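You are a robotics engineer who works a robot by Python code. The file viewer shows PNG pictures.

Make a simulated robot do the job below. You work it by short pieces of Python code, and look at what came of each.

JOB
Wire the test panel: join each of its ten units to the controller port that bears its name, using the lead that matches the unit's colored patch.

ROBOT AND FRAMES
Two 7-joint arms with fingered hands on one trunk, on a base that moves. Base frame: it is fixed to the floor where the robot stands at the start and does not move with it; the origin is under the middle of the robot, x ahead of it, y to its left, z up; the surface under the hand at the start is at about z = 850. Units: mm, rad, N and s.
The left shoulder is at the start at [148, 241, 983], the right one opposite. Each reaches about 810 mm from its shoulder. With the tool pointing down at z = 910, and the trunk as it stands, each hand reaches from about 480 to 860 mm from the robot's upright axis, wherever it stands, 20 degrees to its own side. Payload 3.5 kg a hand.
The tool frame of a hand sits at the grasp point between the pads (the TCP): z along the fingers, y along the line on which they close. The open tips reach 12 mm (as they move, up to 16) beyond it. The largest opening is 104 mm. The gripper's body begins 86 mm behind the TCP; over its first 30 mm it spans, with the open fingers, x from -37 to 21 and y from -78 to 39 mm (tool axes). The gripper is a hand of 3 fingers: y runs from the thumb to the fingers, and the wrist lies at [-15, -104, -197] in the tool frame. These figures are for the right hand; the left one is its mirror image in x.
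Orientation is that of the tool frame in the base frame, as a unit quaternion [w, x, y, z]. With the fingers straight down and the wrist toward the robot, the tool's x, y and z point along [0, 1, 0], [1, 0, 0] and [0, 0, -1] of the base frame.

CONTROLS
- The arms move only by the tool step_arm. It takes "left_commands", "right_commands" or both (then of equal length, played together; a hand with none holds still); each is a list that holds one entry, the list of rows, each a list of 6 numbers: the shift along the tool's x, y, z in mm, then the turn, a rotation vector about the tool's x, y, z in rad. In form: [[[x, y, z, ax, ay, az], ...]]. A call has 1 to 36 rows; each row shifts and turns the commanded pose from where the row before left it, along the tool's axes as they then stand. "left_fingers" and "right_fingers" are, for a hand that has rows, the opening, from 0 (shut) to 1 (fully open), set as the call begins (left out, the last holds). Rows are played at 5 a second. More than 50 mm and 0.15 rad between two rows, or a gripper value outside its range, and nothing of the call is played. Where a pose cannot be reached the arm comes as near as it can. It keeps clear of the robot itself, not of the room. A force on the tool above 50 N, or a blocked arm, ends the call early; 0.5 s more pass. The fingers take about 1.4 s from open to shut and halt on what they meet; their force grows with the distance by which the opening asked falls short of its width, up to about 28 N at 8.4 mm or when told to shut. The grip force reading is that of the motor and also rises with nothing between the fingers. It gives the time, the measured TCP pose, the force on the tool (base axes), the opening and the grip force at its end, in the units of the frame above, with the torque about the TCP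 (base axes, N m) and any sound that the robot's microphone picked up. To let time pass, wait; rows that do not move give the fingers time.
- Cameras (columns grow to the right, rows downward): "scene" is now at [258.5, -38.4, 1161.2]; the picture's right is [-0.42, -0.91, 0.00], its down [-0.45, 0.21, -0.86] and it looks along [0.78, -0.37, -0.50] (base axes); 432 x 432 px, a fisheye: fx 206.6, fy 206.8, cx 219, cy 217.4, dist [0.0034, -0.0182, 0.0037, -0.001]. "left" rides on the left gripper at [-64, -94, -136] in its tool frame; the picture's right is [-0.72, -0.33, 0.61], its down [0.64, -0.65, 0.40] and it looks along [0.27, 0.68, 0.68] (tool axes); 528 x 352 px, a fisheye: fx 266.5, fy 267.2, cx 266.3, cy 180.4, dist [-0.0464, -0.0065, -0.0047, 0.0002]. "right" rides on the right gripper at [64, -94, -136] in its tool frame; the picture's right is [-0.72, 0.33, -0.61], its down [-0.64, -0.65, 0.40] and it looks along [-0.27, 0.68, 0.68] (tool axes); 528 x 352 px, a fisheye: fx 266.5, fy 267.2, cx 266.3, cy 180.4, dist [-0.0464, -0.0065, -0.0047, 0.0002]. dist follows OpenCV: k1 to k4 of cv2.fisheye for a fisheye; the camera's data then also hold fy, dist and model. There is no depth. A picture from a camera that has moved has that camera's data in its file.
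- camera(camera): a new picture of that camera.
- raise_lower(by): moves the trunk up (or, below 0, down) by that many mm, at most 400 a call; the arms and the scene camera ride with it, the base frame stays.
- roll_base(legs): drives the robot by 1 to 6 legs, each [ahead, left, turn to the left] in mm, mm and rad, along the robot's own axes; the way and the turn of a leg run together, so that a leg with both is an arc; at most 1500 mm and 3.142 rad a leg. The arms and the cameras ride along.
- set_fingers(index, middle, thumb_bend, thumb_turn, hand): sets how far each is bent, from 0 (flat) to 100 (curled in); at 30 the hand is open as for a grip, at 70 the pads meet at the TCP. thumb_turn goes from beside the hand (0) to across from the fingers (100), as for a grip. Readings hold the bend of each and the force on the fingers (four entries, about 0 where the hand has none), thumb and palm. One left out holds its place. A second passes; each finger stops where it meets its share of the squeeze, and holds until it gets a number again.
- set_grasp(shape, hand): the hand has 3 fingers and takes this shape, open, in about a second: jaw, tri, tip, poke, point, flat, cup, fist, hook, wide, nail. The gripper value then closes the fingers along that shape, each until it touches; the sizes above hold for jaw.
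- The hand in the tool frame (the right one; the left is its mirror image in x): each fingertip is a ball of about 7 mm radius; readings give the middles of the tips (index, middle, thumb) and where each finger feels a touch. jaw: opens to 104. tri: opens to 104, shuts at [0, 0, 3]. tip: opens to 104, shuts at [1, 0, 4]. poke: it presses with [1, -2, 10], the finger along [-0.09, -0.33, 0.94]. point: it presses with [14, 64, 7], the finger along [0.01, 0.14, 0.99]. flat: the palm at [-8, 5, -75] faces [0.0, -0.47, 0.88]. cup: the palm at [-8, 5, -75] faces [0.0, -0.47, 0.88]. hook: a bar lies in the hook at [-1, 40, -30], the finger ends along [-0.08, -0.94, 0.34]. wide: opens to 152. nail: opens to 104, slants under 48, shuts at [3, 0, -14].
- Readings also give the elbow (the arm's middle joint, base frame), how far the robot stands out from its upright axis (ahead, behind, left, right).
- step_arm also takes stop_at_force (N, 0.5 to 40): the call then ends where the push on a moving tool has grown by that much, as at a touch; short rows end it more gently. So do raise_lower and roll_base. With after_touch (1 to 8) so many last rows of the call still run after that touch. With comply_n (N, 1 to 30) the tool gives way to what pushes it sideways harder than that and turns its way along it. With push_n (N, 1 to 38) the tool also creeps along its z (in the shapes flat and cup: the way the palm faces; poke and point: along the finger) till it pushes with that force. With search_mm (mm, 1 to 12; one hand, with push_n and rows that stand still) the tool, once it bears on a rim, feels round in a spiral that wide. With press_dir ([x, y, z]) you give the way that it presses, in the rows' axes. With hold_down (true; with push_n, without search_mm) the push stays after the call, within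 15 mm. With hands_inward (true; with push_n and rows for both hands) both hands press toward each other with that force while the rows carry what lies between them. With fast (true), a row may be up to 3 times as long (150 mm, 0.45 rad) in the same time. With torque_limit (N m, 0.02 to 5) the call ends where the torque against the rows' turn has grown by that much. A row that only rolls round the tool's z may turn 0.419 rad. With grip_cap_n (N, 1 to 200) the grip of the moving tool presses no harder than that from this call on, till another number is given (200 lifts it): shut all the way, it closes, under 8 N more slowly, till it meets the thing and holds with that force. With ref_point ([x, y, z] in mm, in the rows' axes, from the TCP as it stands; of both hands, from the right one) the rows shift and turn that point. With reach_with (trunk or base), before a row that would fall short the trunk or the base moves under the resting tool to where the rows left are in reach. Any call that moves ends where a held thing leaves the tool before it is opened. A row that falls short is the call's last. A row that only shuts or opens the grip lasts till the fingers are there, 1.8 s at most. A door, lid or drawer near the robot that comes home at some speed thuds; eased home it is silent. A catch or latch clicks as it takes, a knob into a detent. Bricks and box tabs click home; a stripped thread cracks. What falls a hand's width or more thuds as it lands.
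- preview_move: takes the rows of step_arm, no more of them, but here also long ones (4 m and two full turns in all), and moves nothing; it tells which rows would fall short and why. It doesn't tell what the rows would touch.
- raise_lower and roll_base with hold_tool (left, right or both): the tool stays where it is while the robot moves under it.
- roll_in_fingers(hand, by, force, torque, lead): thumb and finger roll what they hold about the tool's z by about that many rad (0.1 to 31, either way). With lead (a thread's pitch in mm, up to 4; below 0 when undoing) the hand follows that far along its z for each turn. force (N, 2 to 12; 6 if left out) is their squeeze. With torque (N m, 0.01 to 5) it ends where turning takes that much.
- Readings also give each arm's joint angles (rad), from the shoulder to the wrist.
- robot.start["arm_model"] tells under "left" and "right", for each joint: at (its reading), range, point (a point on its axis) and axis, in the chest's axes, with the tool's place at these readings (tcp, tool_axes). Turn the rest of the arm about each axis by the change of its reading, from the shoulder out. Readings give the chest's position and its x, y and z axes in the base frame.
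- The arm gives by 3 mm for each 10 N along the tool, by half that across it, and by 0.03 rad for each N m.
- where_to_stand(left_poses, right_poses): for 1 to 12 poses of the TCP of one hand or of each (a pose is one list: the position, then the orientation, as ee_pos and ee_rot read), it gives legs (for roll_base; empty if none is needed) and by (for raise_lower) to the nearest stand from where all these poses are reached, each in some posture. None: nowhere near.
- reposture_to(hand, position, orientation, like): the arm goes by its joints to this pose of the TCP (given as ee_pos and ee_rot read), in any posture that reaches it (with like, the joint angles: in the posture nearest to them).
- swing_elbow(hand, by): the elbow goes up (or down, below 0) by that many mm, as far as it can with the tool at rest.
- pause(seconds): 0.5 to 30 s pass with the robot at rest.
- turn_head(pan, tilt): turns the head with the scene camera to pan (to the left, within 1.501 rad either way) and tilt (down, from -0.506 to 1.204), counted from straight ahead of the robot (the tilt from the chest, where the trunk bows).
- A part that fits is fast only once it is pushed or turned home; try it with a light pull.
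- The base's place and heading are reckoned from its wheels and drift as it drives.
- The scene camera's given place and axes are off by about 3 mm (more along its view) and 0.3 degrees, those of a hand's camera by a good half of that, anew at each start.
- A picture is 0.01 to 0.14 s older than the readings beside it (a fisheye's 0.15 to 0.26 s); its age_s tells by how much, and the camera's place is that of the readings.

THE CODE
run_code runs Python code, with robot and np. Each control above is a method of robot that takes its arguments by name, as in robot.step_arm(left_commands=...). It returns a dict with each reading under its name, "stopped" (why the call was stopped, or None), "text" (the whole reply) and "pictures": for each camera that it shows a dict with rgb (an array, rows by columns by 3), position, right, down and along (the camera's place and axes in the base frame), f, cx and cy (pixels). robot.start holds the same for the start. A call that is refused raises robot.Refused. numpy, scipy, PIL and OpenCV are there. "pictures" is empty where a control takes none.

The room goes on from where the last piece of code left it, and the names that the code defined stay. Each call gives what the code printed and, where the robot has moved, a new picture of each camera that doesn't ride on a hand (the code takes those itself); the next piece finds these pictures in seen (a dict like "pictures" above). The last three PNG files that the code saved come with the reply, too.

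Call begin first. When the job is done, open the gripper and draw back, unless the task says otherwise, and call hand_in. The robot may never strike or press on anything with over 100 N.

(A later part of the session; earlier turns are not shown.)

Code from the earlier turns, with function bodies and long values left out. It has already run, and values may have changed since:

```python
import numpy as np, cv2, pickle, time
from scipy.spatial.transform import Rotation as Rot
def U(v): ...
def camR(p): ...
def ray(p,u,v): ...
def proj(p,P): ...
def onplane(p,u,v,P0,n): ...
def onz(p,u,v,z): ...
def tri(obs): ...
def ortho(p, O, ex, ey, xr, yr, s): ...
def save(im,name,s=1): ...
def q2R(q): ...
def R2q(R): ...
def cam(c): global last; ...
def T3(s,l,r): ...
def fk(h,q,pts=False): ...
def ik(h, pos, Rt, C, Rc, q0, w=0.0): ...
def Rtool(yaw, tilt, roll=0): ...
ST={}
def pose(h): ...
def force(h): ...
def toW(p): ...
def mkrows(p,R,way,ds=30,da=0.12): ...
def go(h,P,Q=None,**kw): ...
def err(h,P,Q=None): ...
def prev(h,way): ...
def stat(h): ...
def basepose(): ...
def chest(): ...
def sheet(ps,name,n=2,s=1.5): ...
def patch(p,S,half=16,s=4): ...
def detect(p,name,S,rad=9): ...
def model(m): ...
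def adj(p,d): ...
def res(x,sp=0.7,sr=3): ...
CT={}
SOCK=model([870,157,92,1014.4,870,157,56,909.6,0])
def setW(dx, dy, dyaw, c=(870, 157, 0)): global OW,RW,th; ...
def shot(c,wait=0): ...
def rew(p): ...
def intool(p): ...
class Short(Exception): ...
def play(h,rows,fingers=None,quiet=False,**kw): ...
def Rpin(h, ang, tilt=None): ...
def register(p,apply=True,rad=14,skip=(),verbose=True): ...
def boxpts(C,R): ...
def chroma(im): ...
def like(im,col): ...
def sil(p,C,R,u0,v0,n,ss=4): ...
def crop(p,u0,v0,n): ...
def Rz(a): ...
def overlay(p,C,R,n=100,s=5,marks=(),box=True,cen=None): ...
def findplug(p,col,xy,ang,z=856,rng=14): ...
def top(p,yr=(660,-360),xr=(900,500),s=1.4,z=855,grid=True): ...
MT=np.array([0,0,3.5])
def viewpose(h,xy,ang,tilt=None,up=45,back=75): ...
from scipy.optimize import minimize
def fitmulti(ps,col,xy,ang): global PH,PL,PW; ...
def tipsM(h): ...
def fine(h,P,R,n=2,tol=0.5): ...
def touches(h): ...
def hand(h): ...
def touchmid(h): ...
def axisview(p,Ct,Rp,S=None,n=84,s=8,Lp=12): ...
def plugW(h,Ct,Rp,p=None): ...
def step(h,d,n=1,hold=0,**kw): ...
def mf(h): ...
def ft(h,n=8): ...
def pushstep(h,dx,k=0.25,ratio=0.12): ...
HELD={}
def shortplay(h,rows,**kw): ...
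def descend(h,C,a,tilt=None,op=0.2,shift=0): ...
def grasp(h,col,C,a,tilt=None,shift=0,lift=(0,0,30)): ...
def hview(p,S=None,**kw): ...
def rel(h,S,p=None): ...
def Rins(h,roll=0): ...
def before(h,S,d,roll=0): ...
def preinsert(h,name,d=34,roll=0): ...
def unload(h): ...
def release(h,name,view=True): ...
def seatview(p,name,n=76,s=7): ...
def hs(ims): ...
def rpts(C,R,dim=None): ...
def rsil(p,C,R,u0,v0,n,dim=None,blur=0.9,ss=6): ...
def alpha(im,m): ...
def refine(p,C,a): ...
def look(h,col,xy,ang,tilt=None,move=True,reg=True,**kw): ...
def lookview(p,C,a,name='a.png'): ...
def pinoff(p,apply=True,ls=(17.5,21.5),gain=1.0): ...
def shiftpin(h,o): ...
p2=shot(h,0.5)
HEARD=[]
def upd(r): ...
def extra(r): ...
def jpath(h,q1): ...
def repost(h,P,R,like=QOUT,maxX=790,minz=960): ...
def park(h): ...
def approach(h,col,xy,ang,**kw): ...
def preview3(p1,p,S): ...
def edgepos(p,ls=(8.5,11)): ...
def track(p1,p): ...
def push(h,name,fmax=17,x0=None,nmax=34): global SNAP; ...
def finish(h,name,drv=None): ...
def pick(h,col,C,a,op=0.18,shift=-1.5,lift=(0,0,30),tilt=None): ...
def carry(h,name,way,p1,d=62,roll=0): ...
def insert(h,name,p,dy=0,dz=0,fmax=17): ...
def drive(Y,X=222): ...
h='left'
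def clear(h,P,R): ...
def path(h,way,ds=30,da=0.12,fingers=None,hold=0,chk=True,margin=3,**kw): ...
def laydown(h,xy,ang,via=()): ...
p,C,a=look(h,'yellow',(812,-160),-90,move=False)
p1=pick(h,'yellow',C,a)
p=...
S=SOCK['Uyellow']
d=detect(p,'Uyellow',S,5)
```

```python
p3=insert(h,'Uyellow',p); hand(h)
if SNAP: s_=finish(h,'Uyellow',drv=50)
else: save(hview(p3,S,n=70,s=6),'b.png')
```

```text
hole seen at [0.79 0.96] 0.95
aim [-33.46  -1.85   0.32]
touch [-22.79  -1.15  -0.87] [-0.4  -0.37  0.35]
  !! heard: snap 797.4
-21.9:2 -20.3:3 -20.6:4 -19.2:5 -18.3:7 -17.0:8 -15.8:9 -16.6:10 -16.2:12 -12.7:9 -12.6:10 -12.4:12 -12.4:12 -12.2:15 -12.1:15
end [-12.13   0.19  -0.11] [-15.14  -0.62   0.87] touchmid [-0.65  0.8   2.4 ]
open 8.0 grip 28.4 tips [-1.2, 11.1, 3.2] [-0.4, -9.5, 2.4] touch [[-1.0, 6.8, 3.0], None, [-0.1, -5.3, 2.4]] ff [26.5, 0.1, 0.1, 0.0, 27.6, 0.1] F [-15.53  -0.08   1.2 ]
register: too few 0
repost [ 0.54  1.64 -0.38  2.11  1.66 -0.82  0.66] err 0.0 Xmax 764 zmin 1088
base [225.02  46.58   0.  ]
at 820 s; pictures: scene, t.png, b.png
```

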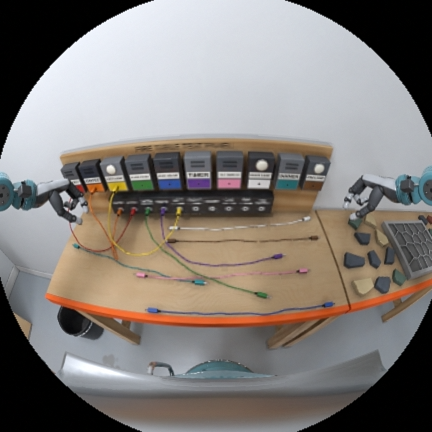

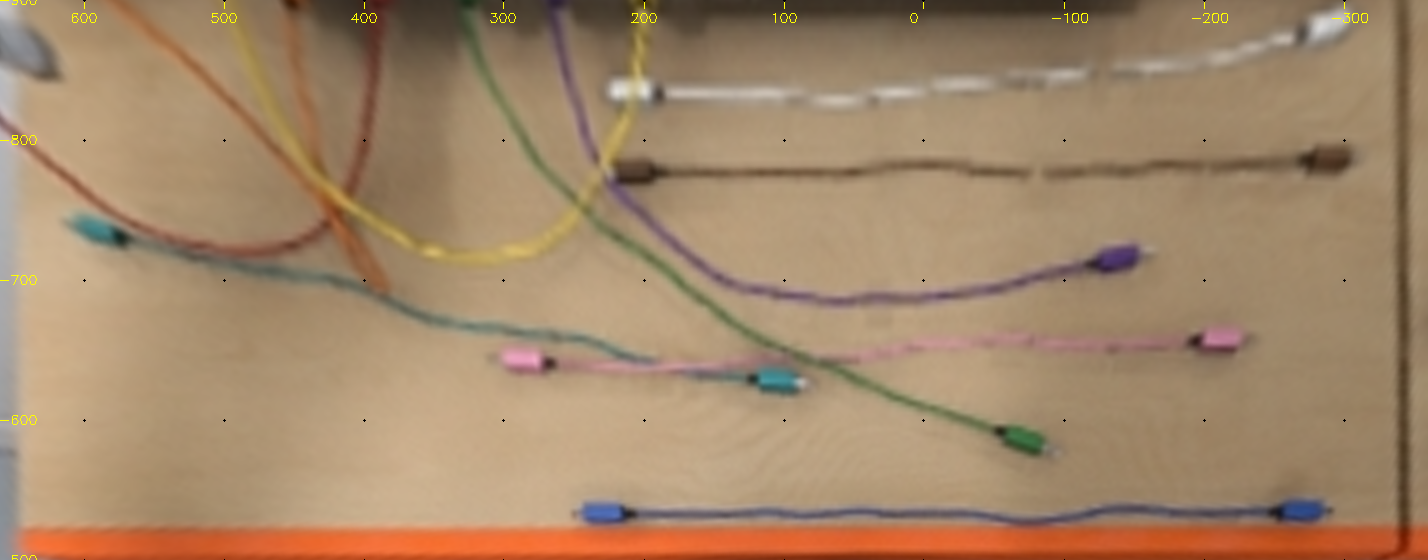

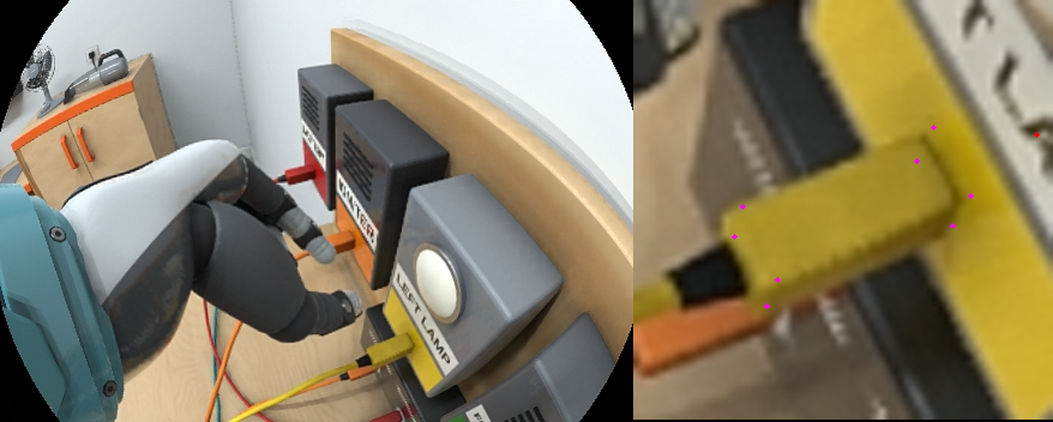

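```python
p,C,a=approach(h,'green',(585,-70),-110)
```

```text
register n=4 [ 0.43 -1.27  0.53  2.88] rms 0.06
green [581.96 -69.18 855.8 ] ang -110.0 q 0.68 [25.77 11.  ] cost 65
left p [610.35   1.54 900.8 ] z [-0.25 -0.66 -0.71] F [-0.7   0.17 -0.6 ] open 22.2 grip 0.1 q [ 0.52  0.47 -0.93  1.98  0.71 -0.85  0.95] elb [411.37 407.37 985.6 ]
at 826 s; pictures: scene, a.png
```

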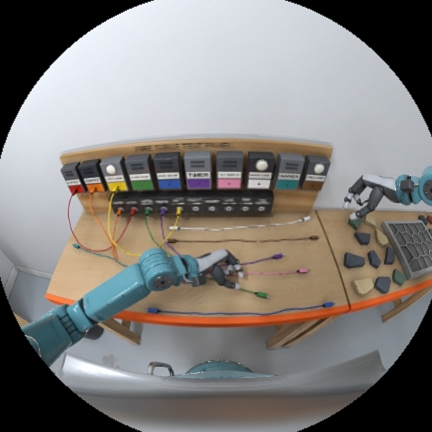

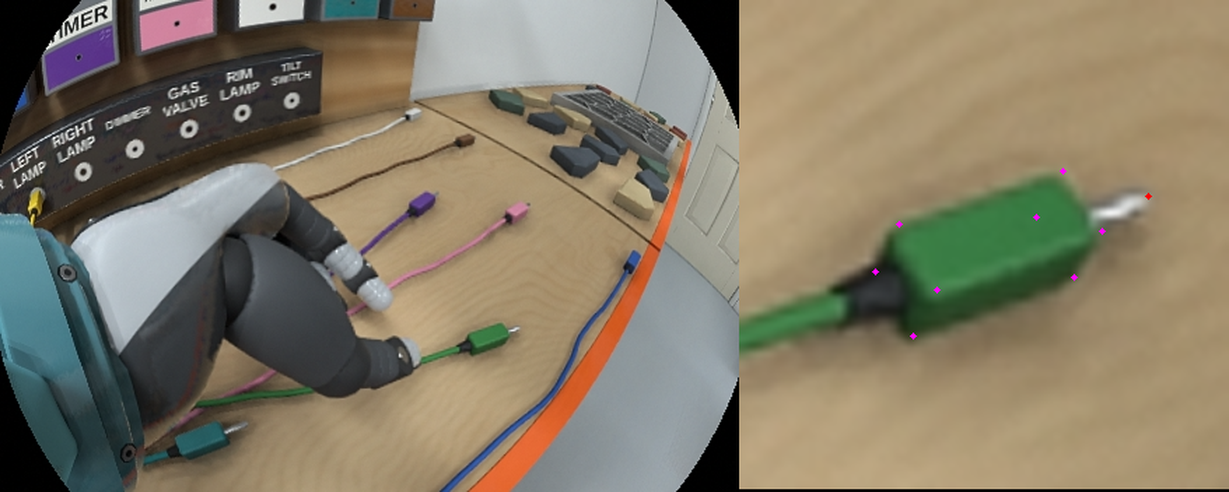

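```python
p1=pick(h,'green',C,a,lift=(4,10,30))
p=carry(h,'Ugreen',[([630,30,960],Rpin(h,-95)),([710,170,1050],Rpin(h,-50)),([770,275,1045],Rpin(h,-10))],p1)
```

```text
down: M-want [0.61 2.25 1.05] F [0.25 0.2  1.3 ] touch [None, None, [5.7, -18.6, 11.3]] stopped
open 7.2 grip 12.5 tips [-2.7, 9.0, 3.8] [-1.1, -12.5, 2.3] touch [[-1.3, 5.0, 3.9], None, [-1.2, -7.7, 3.8]] ff [12.0, 0.0, 0.0, 0.0, 13.4, 0.0] F [-0.21  0.56  0.5 ]
open 7.1 grip 12.0 tips [-2.7, 9.0, 3.8] [-1.1, -12.5, 2.3] touch [[-1.5, 4.5, 3.8], None, [-2.6, -7.4, 3.3]] ff [11.8, 0.0, 0.0, 0.0, 11.8, 0.0] F [-0.41 -0.04 -0.1 ]
Ct [ 0.99 -1.05  6.61] touchmid [-2.25 -1.05  3.47]
pin offset 1.36 width 3.4
register n=2 [-0.01  0.    0.2  -0.07] rms 0.01
register n=2 [ 1.48 -1.17  0.12 -0.36] rms 0.01
rel cam [-33.75   2.15   1.12] arm [-34.08   3.16   0.28]
open 8.1 grip 12.3 tips [-2.5, 8.1, 3.6] [-2.8, -12.7, 2.3] touch [[-3.2, 3.4, 3.8], None, [-2.9, -8.6, 2.8]] ff [12.2, 0.0, 0.0, 0.1, 12.2, 0.0] F [-0.17  0.47  0.8 ]
left p [ 831.95  300.36 1020.8 ] z [ 0.7  -0.   -0.71] F [-0.17  0.47  0.8 ] open 8.1 grip 12.3 q [ 0.74  0.17 -0.49  1.73 -0.49 -1.83  2.02] elb [ 479.78  328.55 1008.9 ]
in-hand shift -1.60
at 863 s; pictures: scene, a.png
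```

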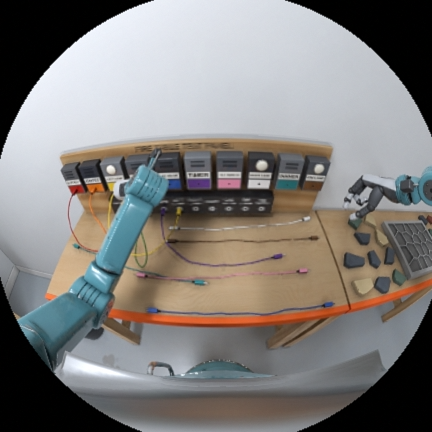

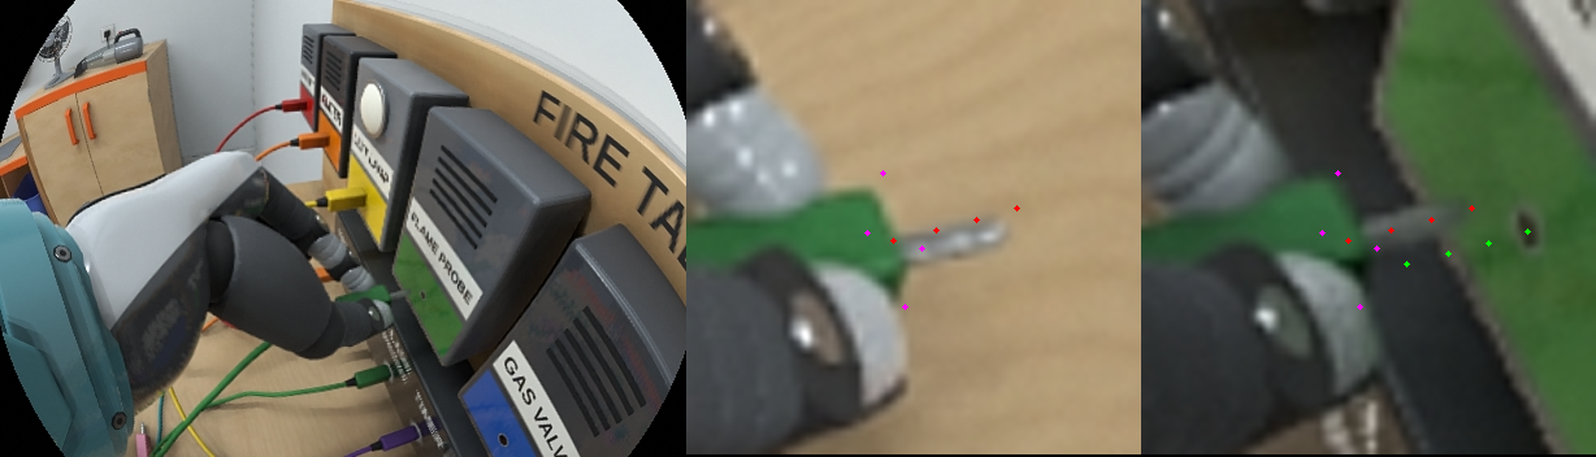

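```python
lib24=r'''
def alongray(h,gain=0.7):
    ys=[]
    for i in range(4):
        upd(robot.pause(seconds=0.5)); t=touchmid(h)
        if t is not None: ys.append(t[1])
    H=HELD[h]; v=U(H['Ct']+H['Rp'][:,0]*22-CT[h]['position']); ax=H['Rp'][:,0]; v=v-(v@ax)*ax
    dy=gain*(np.mean(ys)-H['Ct'][1]); H['Ct']=H['Ct']+v*dy/v[1]; print('touch y %.2f'%np.mean(ys),'Ct',H['Ct'])
def doit(h,name,p,drv=None,**kw):
    p3=insert(h,name,p,**kw); hand(h)
    if SNAP: return finish(h,name,drv=drv)
    save(hview(p3,SOCK[name],n=70,s=6),'b.png')
'''
exec(lib24)
alongray(h)
s_=doit(h,'Ugreen',p,drv=-60)
```

```text
touch y -2.06 Ct [-0.02 -1.7   5.6 ]
hole seen at [0.01 0.15] 0.85
aim [-33.75   2.63   3.15]
touch [-21.99  -1.38  -0.74] [-0.86 -0.7   0.83]
  !! heard: snap 881.3
-21.2:1 -20.0:3 -20.1:6 -18.0:4 -17.8:3 -16.5:7 -14.7:8 -13.2:9 -12.7:10 -14.4:10 -12.0:8 -11.2:8 -9.5:9 -9.5:9 -9.4:10 -9.2:12 -8.6:15 -8.3:17
end [-8.33  0.25  1.53] [-17.04  -0.21   1.52] touchmid [-0.6 -1.   3.4]
open 5.2 grip 28.0 tips [-0.8, 8.4, 4.1] [-0.3, -11.3, 1.4] touch [[-1.0, 4.7, 4.2], None, [-0.2, -7.7, 2.1]] ff [28.5, 0.0, 0.0, 0.0, 28.9, 0.0] F [-17.63   0.14   2.1 ]
register: too few 0
repost [ 0.49  1.61 -0.31  2.11  1.63 -0.86  0.68] err 0.0 Xmax 790 zmin 1064
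base [219.64 -60.07   0.  ]
at 907 s; pictures: scene, t.png, b.png
```

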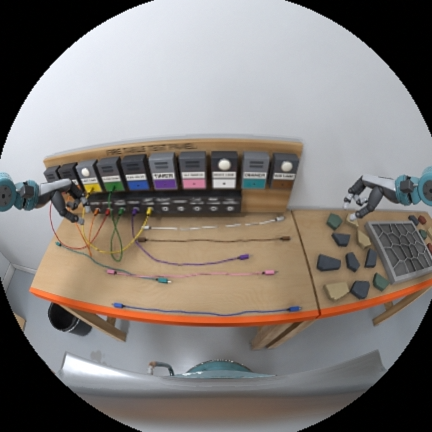

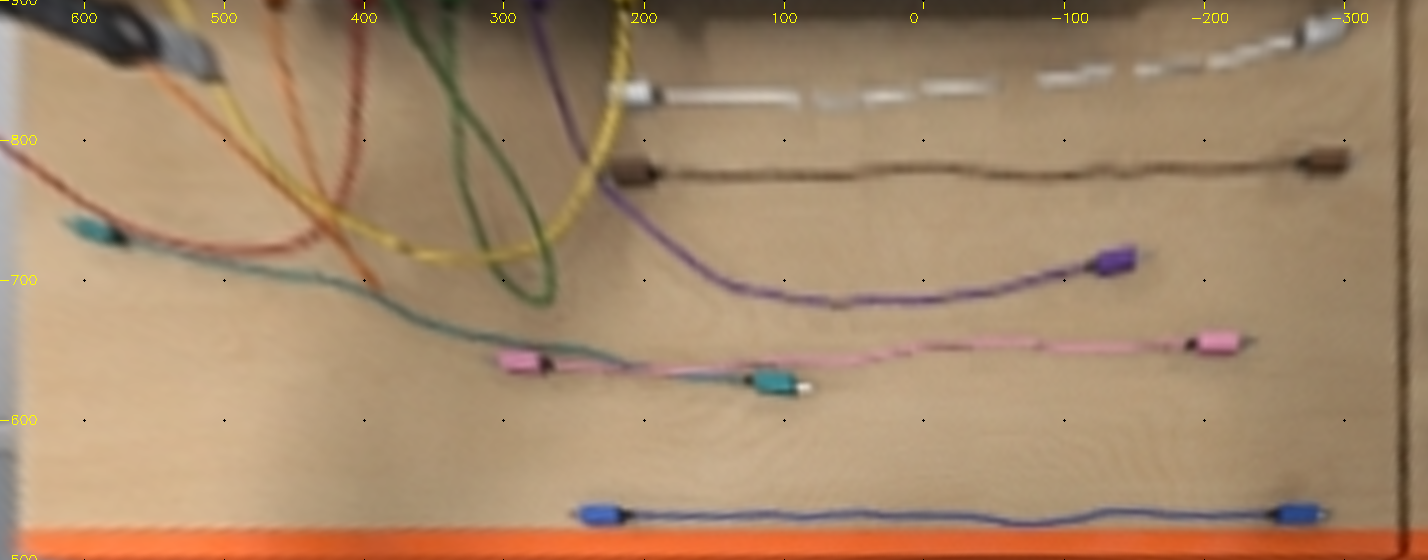

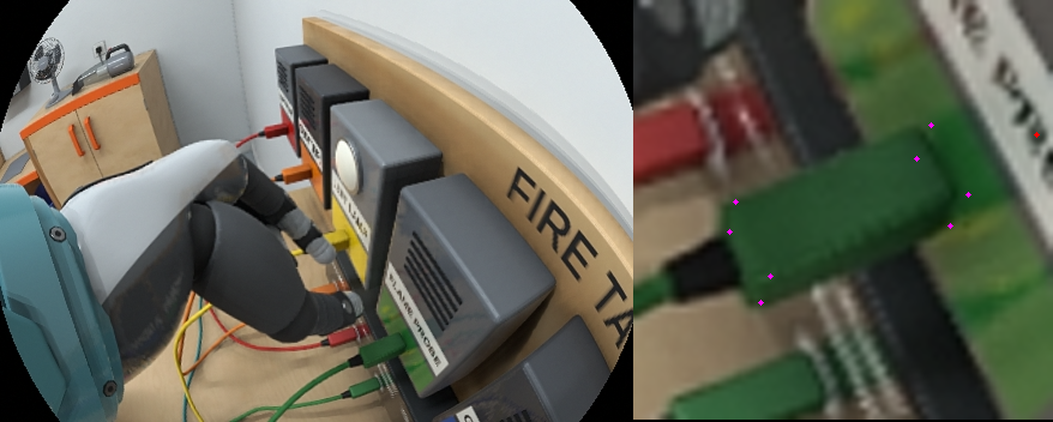

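```python
drive(-260); h='left'
go(h,[760,-200,1000],Rpin(h,-80),fingers=0.2)
path(h,[([800,-215,910],Rpin(h,-75)),([845,-222,897],Rpin(h,-75))],hold=2,ds=15)
p,C,a=look(h,'white',(873,-283),-75,move=False); stat(h); lookview(p,C,a)
way=[([790,-270,910],Rpin(h,-85)),([770,-220,1100],Rpin(h,-85)),([770,-150,1340],Rpin(h,-80)),([660,-290,1340],Rpin(h,-65)),([660,-290,1280],Rpin(h,-65)),([700,-120,1130],Rpin(h,-50)),([760,60,990],Rpin(h,-20)),([805,129,916],Rpin(h,0))]
print(prev(h,way))
```

```text
base [ 226.3  -257.88   -0.  ]  
register n=2 [-0.49 -0.93  0.74 -4.7 ] rms 0.07
white [ 874.38 -284.23  855.8 ] ang -76.0 q 0.88 [26.59 11.85] cost 100
left p [ 848.34 -220.28  896.  ] z [ 0.18 -0.68 -0.71] F [0.25 1.05 0.3 ] open 17.9 grip 0.1 q [ 0.74  0.28 -0.74  1.4   0.43 -0.76  1.24] elb [ 472.85   49.35 1007.9 ]
every row is in reach
left fingertips at the last pose, as now bent (base frame): [[805.0, -161.0, 913.0], [758.0, -166.0, 942.0], [792.0, -194.0, 913.0]]
at 915 s; pictures: scene, a.png
```

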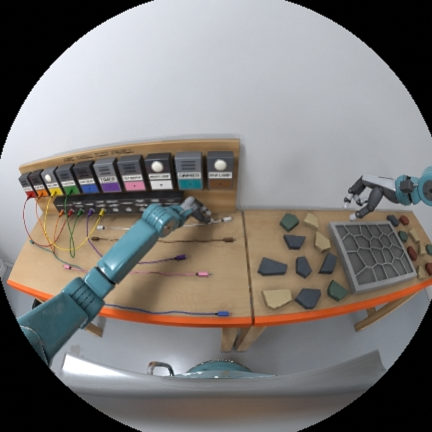

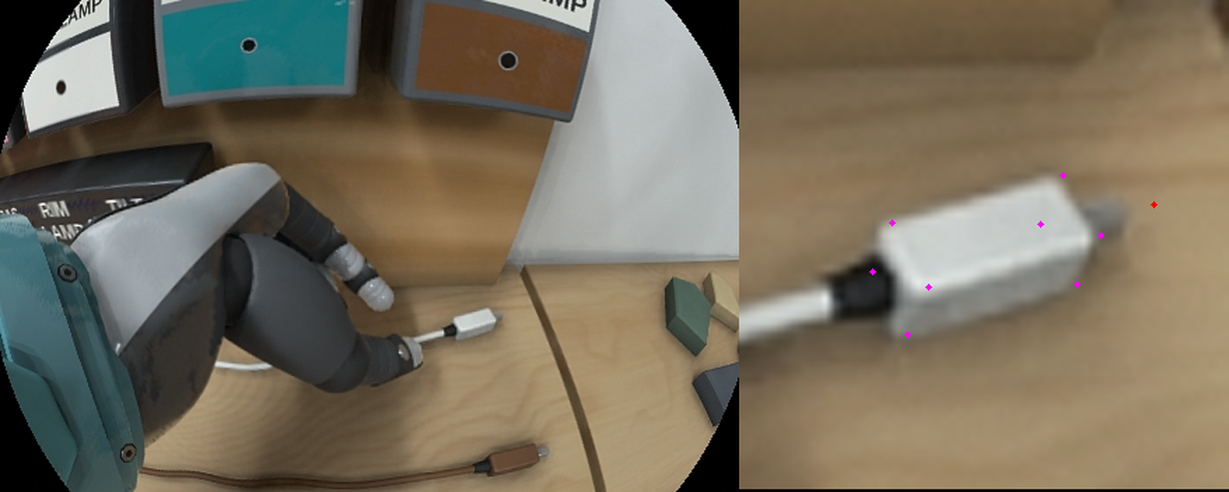

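```python
p1=pick(h,'white',C,a,lift=(-10,0,25))
path(h,way[:3],ds=18,da=0.09,stop_at_force=3.5); hand(h); stat(h)
upd(robot.turn_head(pan=0.2,tilt=0.6))
p2=shot(h,1.0); s_=shot('scene'); save(s_['rgb'][40:380,40:400],'a.png',3); save(hs([hview(p1,n=70,s=5),hview(p2,n=70,s=5)]),'b.png',1.2)
```

```text
down: M-want [0.55 0.53 0.11] F [-0.04 -0.76  0.3 ] touch [[5.0, 17.2, 11.8], None, None] stopped
open 6.1 grip 27.9 tips [-1.9, 9.3, 4.3] [1.8, -11.3, 2.1] touch [[-1.5, 4.7, 3.6], None, [0.5, -7.2, 3.3]] ff [27.7, 0.0, 0.0, 0.1, 29.8, 0.1] F [ 1.33 -1.    0.9 ]
open 6.2 grip 28.0 tips [-1.7, 8.7, 3.9] [-2.7, -10.1, 1.8] touch [[-2.1, 4.9, 3.8], None, [-2.8, -6.9, 2.3]] ff [26.3, 0.0, 0.0, 0.0, 26.2, 0.1] F [-0.44  0.05  0.1 ]
Ct [ 0.99 -0.92  6.61] touchmid [-2.62 -0.92  3.42]
pin offset -1.10 width 4.8
  !! heard: thud 934.4
  > stopped in row 11 (left hand): the held thing left the tool; the commanded pose is now the measured one
left p [ 779.97 -245.31 1002.2 ] z [ 0.06 -0.71 -0.71] F [-0.1   0.28  0.3 ] open 2.6 grip 0.1 q [ 0.79  0.39 -0.73  1.81  0.6  -1.07  1.24] elb [ 479.97   80.38 1027.6 ]
Traceback (most recent call last):
  File "code76", line 3, in <module>
    path(h,way[:3],ds=18,da=0.09,stop_at_force=3.5); hand(h); stat(h)
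    ~~~~^^^^^^^^^^^^^^^^^^^^^^^^^^^^^^^^^^^^^^^^^^^
Short: stopped in row 11 (left hand): the held thing left the tool; the commanded pose is now the measured one off 351
at 934 s; pictures: scene
```

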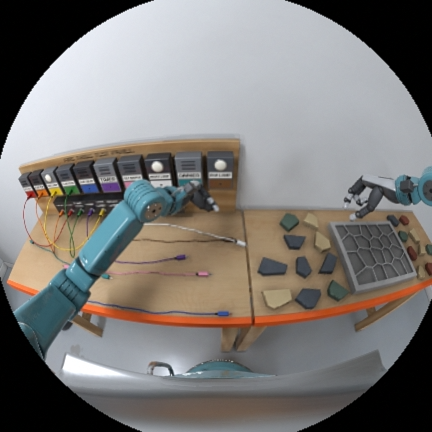

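```python
HELD.pop(h,None)
play(h,[[0]*6]*3,fingers=0.2); park(h)
s_=shot('scene',0.5); save(top(s_,yr=(500,-520)),'t.png'); save(hview(p1,n=70,s=6) if h in HELD else axisview(p1,np.array([0.99,-0.92,6.61]),Rpin(h,0).T,n=70,s=6),'b.png')
```

```text
repost [ 0.56  1.56 -0.35  2.11  1.59 -0.91  0.7 ] err 0.0 Xmax 763 zmin 1024
at 940 s; pictures: scene, t.png, b.png
```

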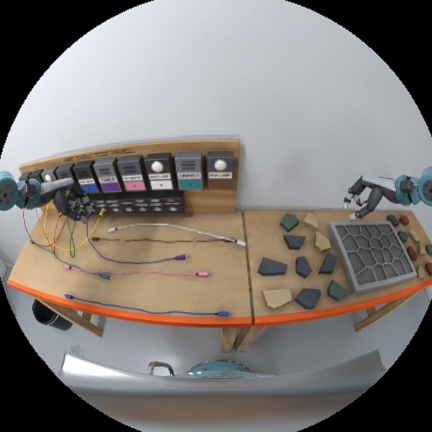

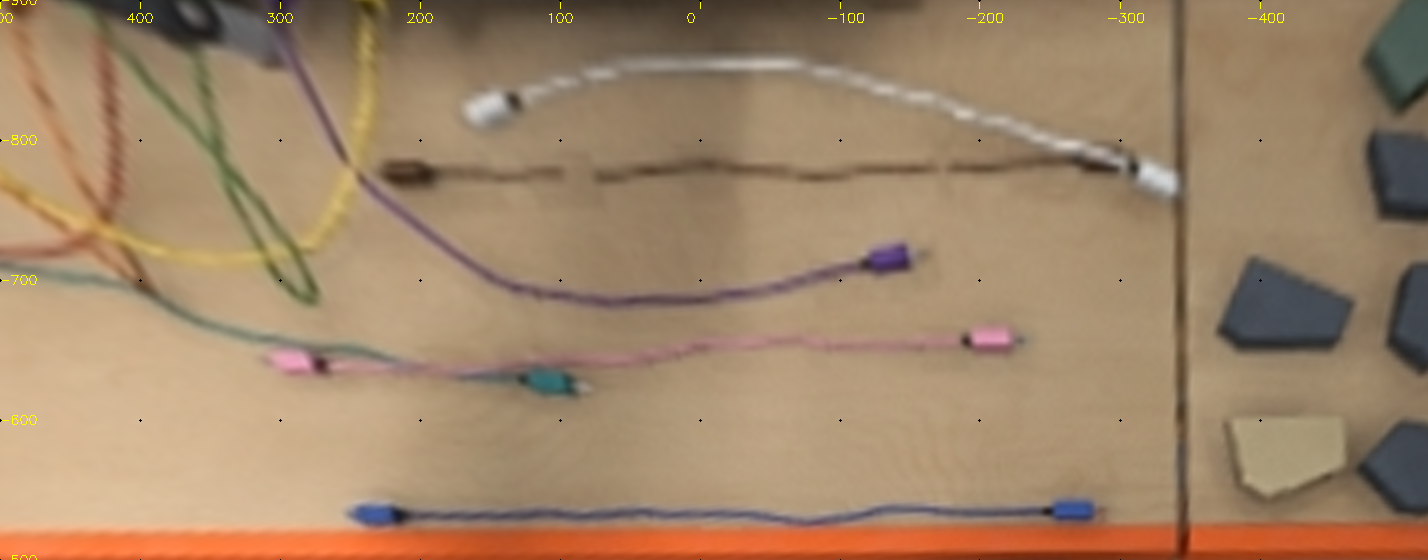

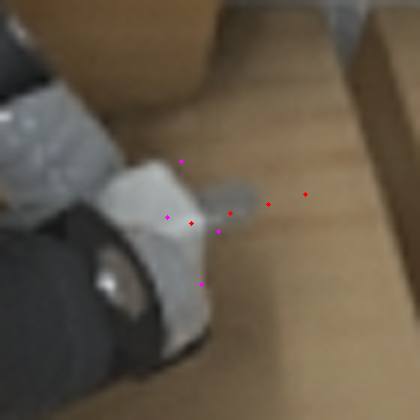

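```python
lib25=r'''
def grasp(h,col,C,a,tilt=None,shift=0,lift=(0,0,30)):
    step(h,[0,0,-0.7],hold=1)
    shortplay(h,[[0]*6]*8,fingers=0.0,grip_cap_n=8)
    shortplay(h,[[0]*6]*3,fingers=0.0,grip_cap_n=11); hand(h)
    p,R0=pose(h); R=Rpin(h,a,tilt); Rp=R.T@Rz(a)
    lift=np.array(lift,float); go(h,p+lift*0.4,R0,ds=4,hold=2)
    if ST[h+'_grip_force']<7: shortplay(h,[[0]*6]*3,fingers=0.0,grip_cap_n=23)
    go(h,p+lift,R0,ds=7,hold=2)
    if ST[h+'_grip_force']>15: shortplay(h,[[0]*6]*3,fingers=0.0,grip_cap_n=11)
    ys=[]
    for i in range(3):
        upd(robot.pause(seconds=0.5)); t=touchmid(h)
        if t is not None: ys.append(t)
    hand(h)
    if not ys: print('NOTHING HELD'); return shot(h)
    Ct=MT-shift*Rp[:,0]-2.9*Rp[:,2]; Ct[1]=np.mean(ys,0)[1]
    HELD[h]=dict(col=col,Ct=Ct,Rp=Rp); print('Ct',Ct,'touchmid',np.mean(ys,0))
    return shot(h)
def insert(h,name,p,dy=0,dz=0,fmax=17):
    S=SOCK[name]; d=detect(p,name,S,4); Sp=S
    if d and d[1]>0.65: Sp=d[0]; print('hole seen at',(Sp-S)[1:],'%.2f'%d[1])
    e=rel(h,Sp,p); print('aim',e)
    step(h,[0,-e[1]+dy,-e[2]+dz],hold=1)
    n=int(-e[0]-18); r=step(h,[n,0,0],n,stop_at_force=3,quiet=True)
    upd(robot.pause(seconds=0.5)); x0=rel(h,S)[0]; print('touch' if r['stopped'] else 'no touch',rel(h,S),mf(h))
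    return push(h,name,fmax,x0)
def push(h,name,fmax=17,x0=None,nmax=34):
    S=SOCK[name]; log=[]; hi=0; n0=len(HEARD); after=0; capped=True
    for i in range(nmax):
        F=mf(h); f=-F[0]
        if capped and f>3.5 and rel(h,S)[0]>-21.5: shortplay(h,[[0]*6]*3,fingers=0.0,grip_cap_n=26); capped=False
        pushstep(h,1.3 if f<9 else (0.8 if f<fmax-2 else 0.25)); F=mf(h); e=rel(h,S); log.append('%.1f:%.0f'%(e[0],-F[0]))
        if len(HEARD)==n0 and -F[0]>7.5 and e[0]<-22.3 and x0 is not None and e[0]-x0<1.2: print('BLOCKED at the mouth?'); break
        if np.hypot(F[1],F[2])>7: print('SIDE FORCE'); break
        if len(HEARD)>n0:
            after+=1
            if after>=3 and -F[0]>13.8: hi+=2
        elif -F[0]>fmax-1.5: hi+=0.6
        if hi>=4 or -F[0]>fmax+2 or e[0]>-6: break
    print(' '.join(log)); print('end',rel(h,S),mf(h),'touchmid',touchmid(h))
    upd(robot.pause(seconds=1.0))
    global SNAP; SNAP=any('snap' in l for t,l in HEARD[n0:])
    return shot(h)
'''
exec(lib25)
upd(robot.turn_head(pan=0,tilt=0.8))
p,C,a=approach(h,'white',(770,-326),-113)
go(h,[745,-290,905],Rpin(h,-75),hold=2); pb=shot(h,0.5)
save(hs([overlay(p,C,Rz(a),n=110,s=5),overlay(pb,C,Rz(a),n=110,s=5)]),'b.png',1.2)
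```

```text
register: too few 1
white [ 762.9 -327.9  855.8] ang -114.9 q 0.75 [23.94 11.89] cost 144
left p [ 798.67 -257.98  900.9 ] z [-0.28 -0.65 -0.71] F [0.59 0.43 0.5 ] open 20.5 grip 0.0 q [ 0.89  0.24 -0.74  1.09  1.35 -0.9   0.13] elb [ 508.09   36.97 1039.  ]
at 948 s; pictures: scene, a.png, b.png
```

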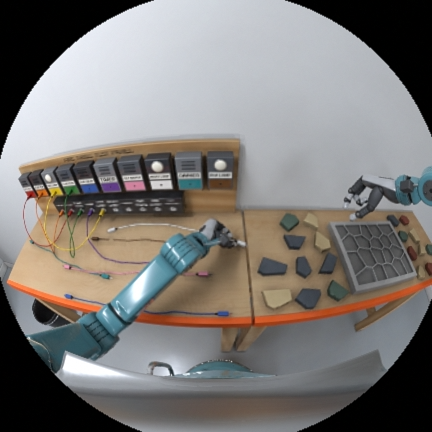

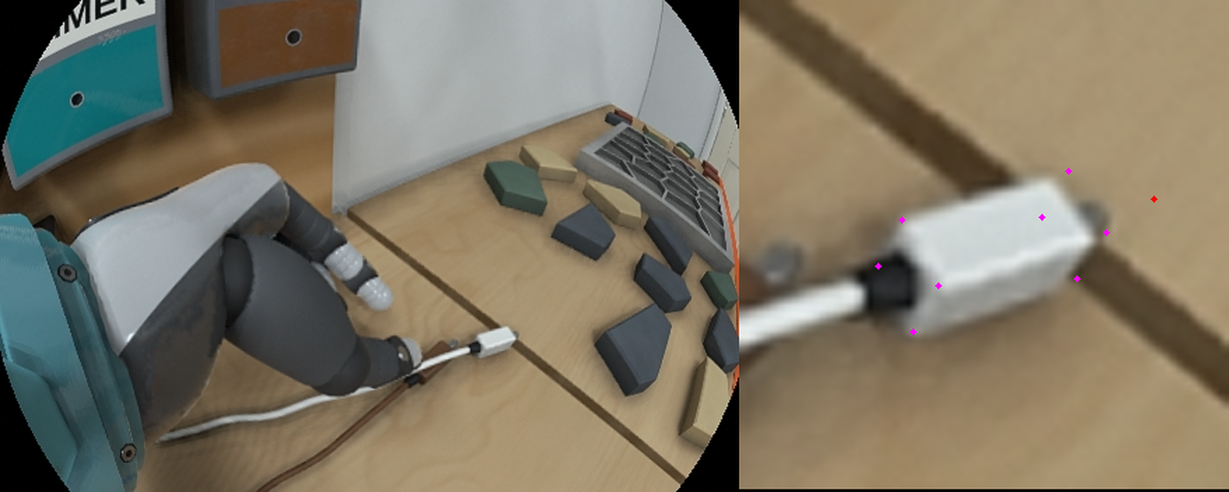

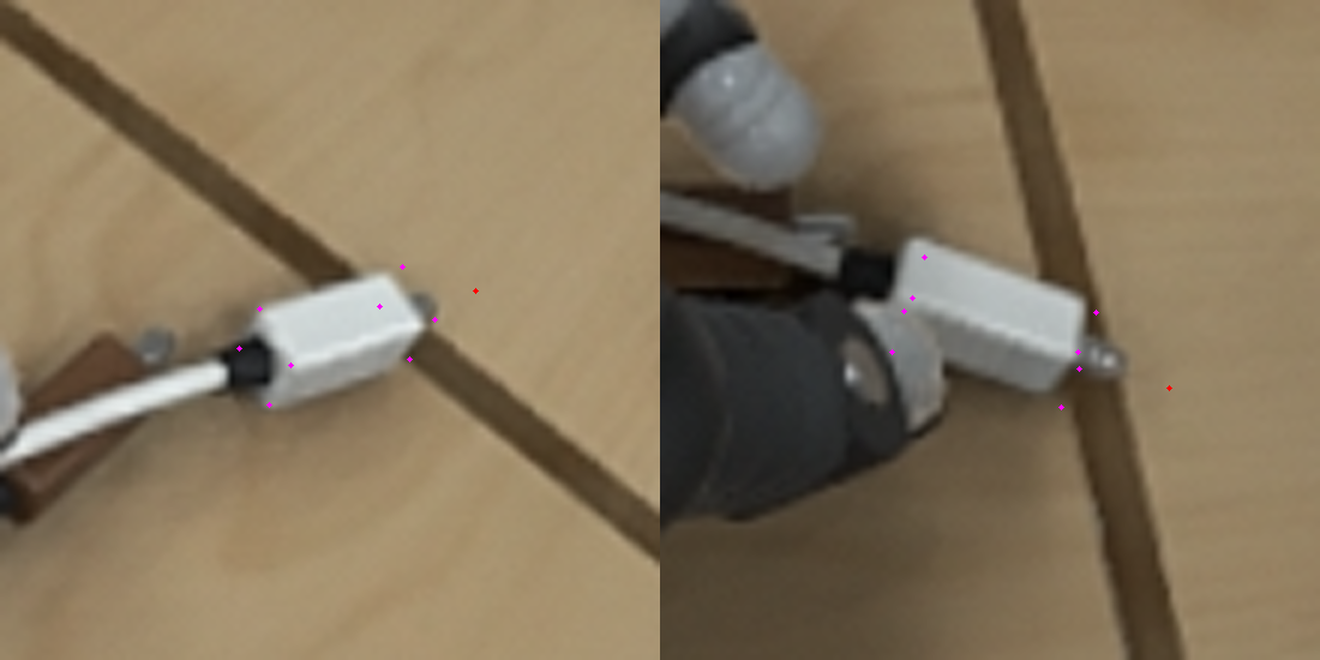

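```python
def cuv(p,C,x,y,n=110,s=6):
    u,v=proj(p,C); return (p,int(u-n/2)+(x+.5)/s-.5,int(v-n/2)+(y+.5)/s-.5)
rew(p);rew(pb)
tip,e=tri([cuv(p,C,432,304),cuv(pb,C,464,364)]); print(tip,e)
bo,e=tri([cuv(p,C,228,378),cuv(pb,C,180,263)]); print(bo,e)
d=U(tip-bo); print(np.linalg.norm(tip-bo),np.degrees(np.arctan2(d[1],d[0])),np.degrees(np.arcsin(d[2])))
def fit3d(ps,C,a,pit):
    dat=[]
    for p_ in ps:
        u,v=proj(p_,C); u0,v0=int(u-35),int(v-35); im=crop(p_,u0,v0,70); dat.append((p_,u0,v0,like(im,'white')))
    Rm=lambda x: Rot.from_euler('ZYX',[x[3],-x[4],x[5]],degrees=True).as_matrix()
    wts=[np.ones((70,70)),np.ones((70,70))]; yy,xx=np.mgrid[:70,:70]; wts[1][(xx<29)&(yy>29)]=0; wts[1][xx<19]=0
    def cost(x): return sum(np.sum(w*(rsil(p_,x[:3],Rm(x),u0,v0,70,[26,11.8,1.5])-L)**2) for (p_,u0,v0,L),w in zip(dat,wts))+0.02*x[5]**2
    x=np.r_[C,a,pit,0]
    for st in (1.5,0.7,0.3): x=minimize(cost,x,method='Nelder-Mead',options=dict(initial_simplex=np.vstack([x,x+st*np.diag([1,1,1,3,3,4])]),xatol=0.03,fatol=0.02)).x
    return x,Rm(x)
x3,R3=fit3d([p,pb],bo+d*21,-114,-10); print(x3)
save(hs([overlay(p,x3[:3],R3,n=70,s=6),overlay(pb,x3[:3],R3,n=70,s=6)]),'b.png')
```

```text
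[ 755.92 -346.16  854.94] [0.89, 0.96]
[ 769.01 -304.37  863.9 ] [1.51, 1.49]
44.69951370918542 -107.38815088154497 -11.56352807010792
[ 762.   -324.95  860.89 -106.26  -15.09    2.64]
at 948 s; pictures: b.png
```

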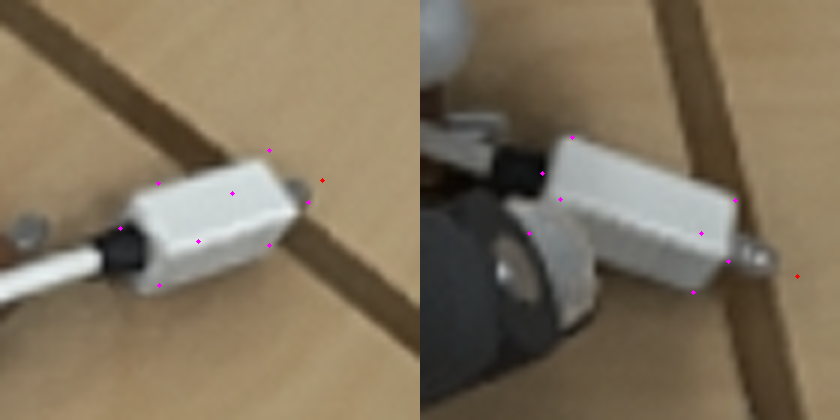

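```python
C=np.array([762.4,-324.8,859.7]); a=-106.8
go(h,[775,-305,905],Rpin(h,a,32))
dz=descend(h,C,a,tilt=32,op=0.18,shift=-1.5); assert abs(dz)<2.5
p1=grasp(h,'white',C,a,tilt=32,shift=-1.5,lift=(0,0,30))
Rp=Rpin(h,0).T; y=HELD[h]['Ct'][1]; HELD[h]['Rp']=Rp; HELD[h]['Ct']=MT+1.5*Rp[:,0]; HELD[h]['Ct'][1]=y
pinoff(p1,apply=False); save(hview(p1,n=70,s=6),'b.png')
```

```text
down: M-want [ 1.88 -1.    0.17] F [-0.13  0.06  0.7 ] touch [None, None, [5.8, -19.1, 11.5]] stopped
open 9.6 grip 4.5 tips [-0.8, 9.9, 3.9] [0.2, -13.1, 2.5] touch [[-0.9, 5.1, 4.2], None, [-0.7, -7.1, 3.1]] ff [4.1, 0.1, 0.1, 0.1, 4.0, 0.0] F [-0.21 -1.15 -0.4 ]
open 8.5 grip 10.4 tips [-0.8, 9.9, 3.9] [-1.1, -11.8, 3.3] touch [[-0.5, 4.8, 4.0], None, [-1.6, -7.2, 3.1]] ff [8.5, 0.0, 0.1, 0.0, 8.5, 0.1] F [ 0.11  0.57 -0.7 ]
Ct [ 0.26 -1.08  6.75] touchmid [-0.98 -1.08  3.53]
pin offset 0.06 width 4.3
at 963 s; pictures: scene, b.png
```

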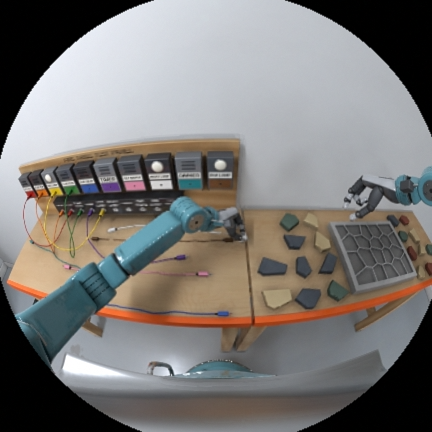

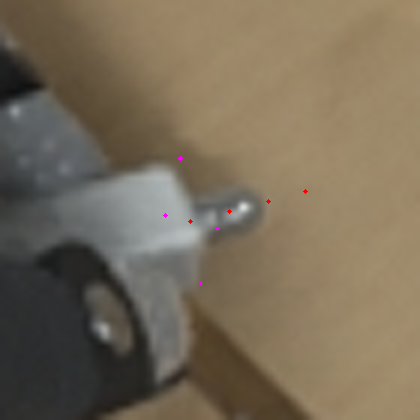

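```python
HELD[h]['Ct']=HELD[h]['Ct']-1.2*Rp[:,0]
path(h,[([775,-290,950],Rpin(h,-95)),([775,-220,1100],Rpin(h,-85))],ds=18,da=0.09,stop_at_force=3.5); hand(h)
path(h,[([775,-150,1340],Rpin(h,-80))],ds=18,da=0.09,stop_at_force=3.5); hand(h); stat(h)
upd(robot.turn_head(pan=0.2,tilt=0.6))
p2=shot(h,1.0); s_=shot('scene'); save(s_['rgb'][60:400,60:400],'a.png',2.5); save(hs([hview(p1,n=70,s=5),hview(p2,n=70,s=5)]),'b.png',1.2)
```

```text
open 8.7 grip 10.1 tips [-0.8, 9.9, 3.9] [-0.6, -11.3, 2.6] touch [[-0.7, 5.9, 4.0], None, [-0.4, -6.1, 3.3]] ff [9.5, 0.0, 0.0, 0.0, 9.5, 0.1] F [ 0.49 -0.46 -0.2 ]
open 7.3 grip 10.3 tips [-0.8, 9.9, 3.9] [-1.6, -10.8, 3.4] touch [[-0.6, 5.9, 3.8], None, [-1.0, -6.8, 2.6]] ff [9.5, 0.0, 0.1, 0.0, 9.4, 0.1] F [-0.13  0.06 -0.2 ]
left p [ 779.25 -150.5  1340.4 ] z [ 0.12 -0.69 -0.71] F [-0.13  0.06 -0.2 ] open 7.3 grip 10.3 q [ 1.55  0.38 -0.44  1.65  1.02 -1.75  1.27] elb [ 568.91   85.97 1225.  ]
at 987 s; pictures: scene, a.png, b.png
```

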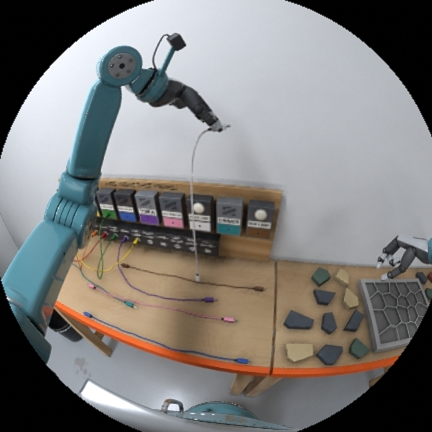

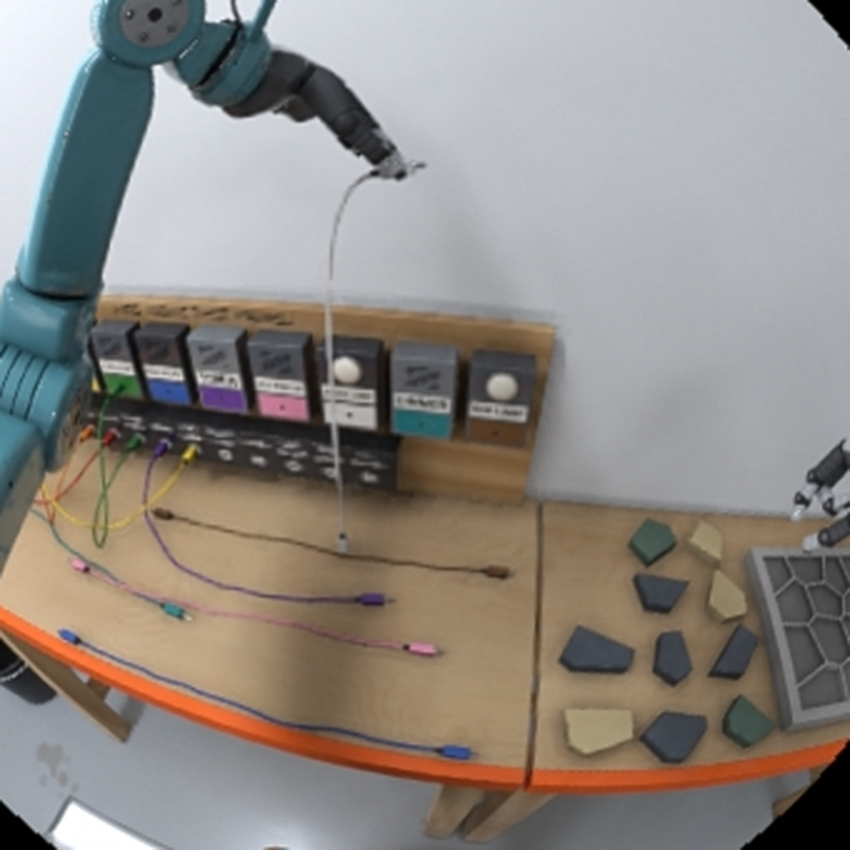

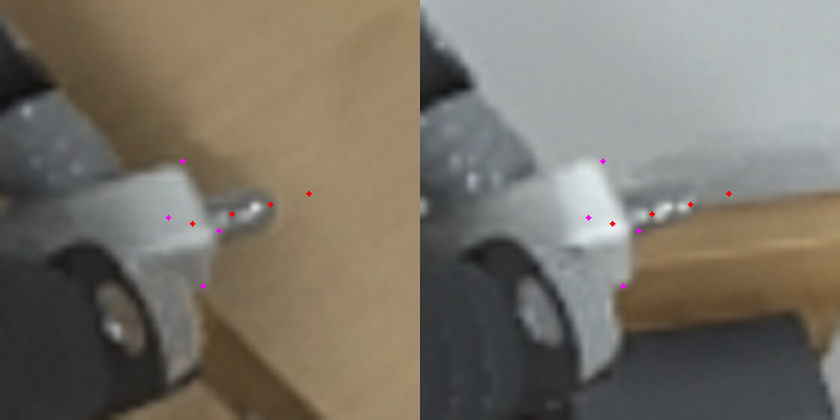

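```python
go(h,[779,-150,1385],Rpin(h,-80),ds=10,stop_at_force=3.5)
bx,by,_=basepose()
r=upd(robot.roll_base(legs=[[-185,-110,0]],stop_at_force=6)); print(r['stopped'],extra(r),basepose()); hand(h); stat(h)
upd(robot.pause(seconds=4))
s_=shot('scene'); save(s_['rgb'][60:400,60:400],'a.png',2.5)
```

```text
None  (np.float64(49.23260049381316), np.float64(-371.9481323136144), np.float64(-0.0025632719336002308))
open 8.5 grip 9.9 tips [-0.8, 9.9, 3.9] [0.6, -10.7, 2.5] touch [[-0.5, 6.6, 3.4], None, [1.0, -5.8, 3.0]] ff [9.5, 0.0, 0.0, 0.1, 9.5, 0.0] F [ 0.2  -0.25  0.4 ]
left p [ 598.53 -264.1  1385.7 ] z [ 0.12 -0.7  -0.71] F [ 0.2  -0.25  0.4 ] open 8.5 grip 9.9 q [ 1.69  0.34 -0.44  1.51  1.03 -1.78  1.26] elb [ 391.24  -35.25 1259.1 ]
at 1003 s; pictures: scene, a.png
```

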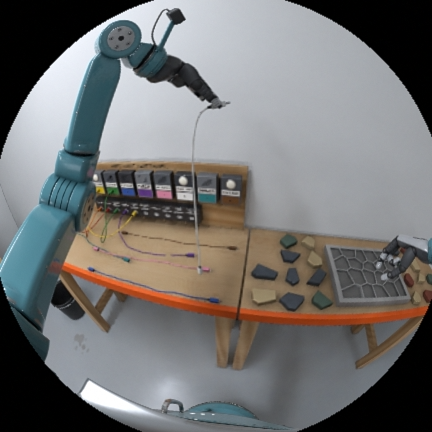

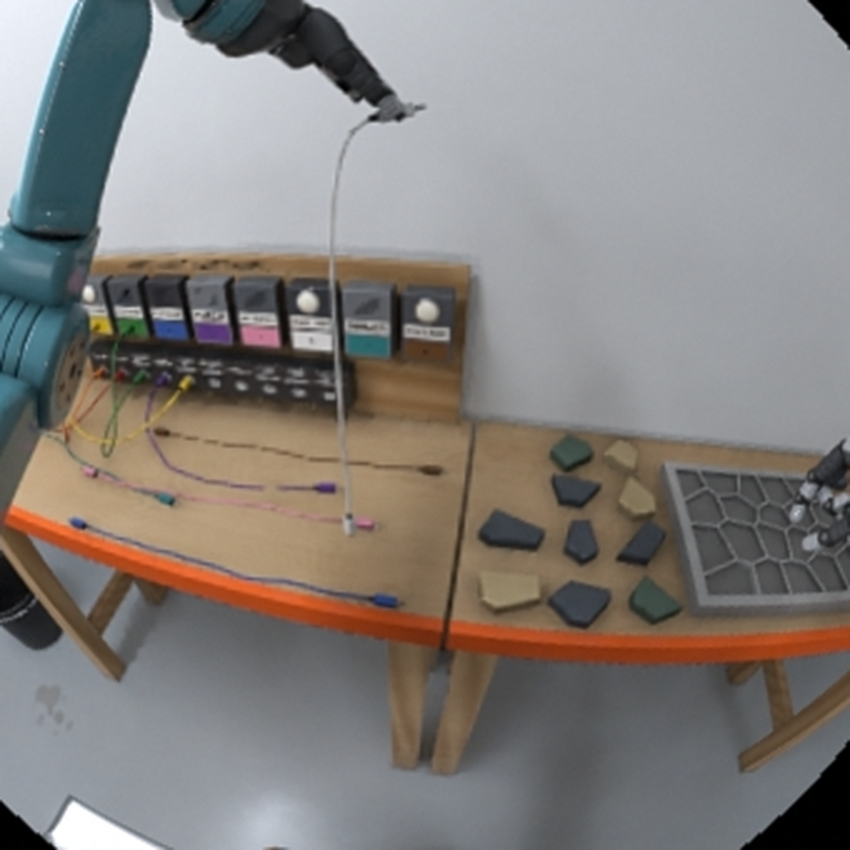

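```python
u,v=60+349/2.5,60+535/2.5
for X in (575,590,605): print(onplane(s_,u,v,[X,0,0],[1,0,0]))
path(h,[([600,-264,1345],Rpin(h,-80)),([602,-215,1325],Rpin(h,-80)),([610,-120,1270],Rpin(h,-75)),([630,-40,1190],Rpin(h,-65))],ds=12,da=0.08,stop_at_force=3.5); stat(h)
s_=shot('scene',1.0); save(s_['rgb'][60:400,60:400],'a.png',2.5)
```

```text
[ 575.   -214.49  926.63]
[ 590.   -209.11  907.71]
[ 605.   -203.72  888.8 ]
left p [ 630.66  -42.03 1190.8 ] z [ 0.3  -0.64 -0.7 ] F [ 0.77 -0.35 -1.  ] open 8.3 grip 10.1 q [ 0.96  0.79 -0.1   1.74  1.03 -1.48  1.02] elb [ 287.89   85.27 1115.  ]
at 1021 s; pictures: scene, a.png
```

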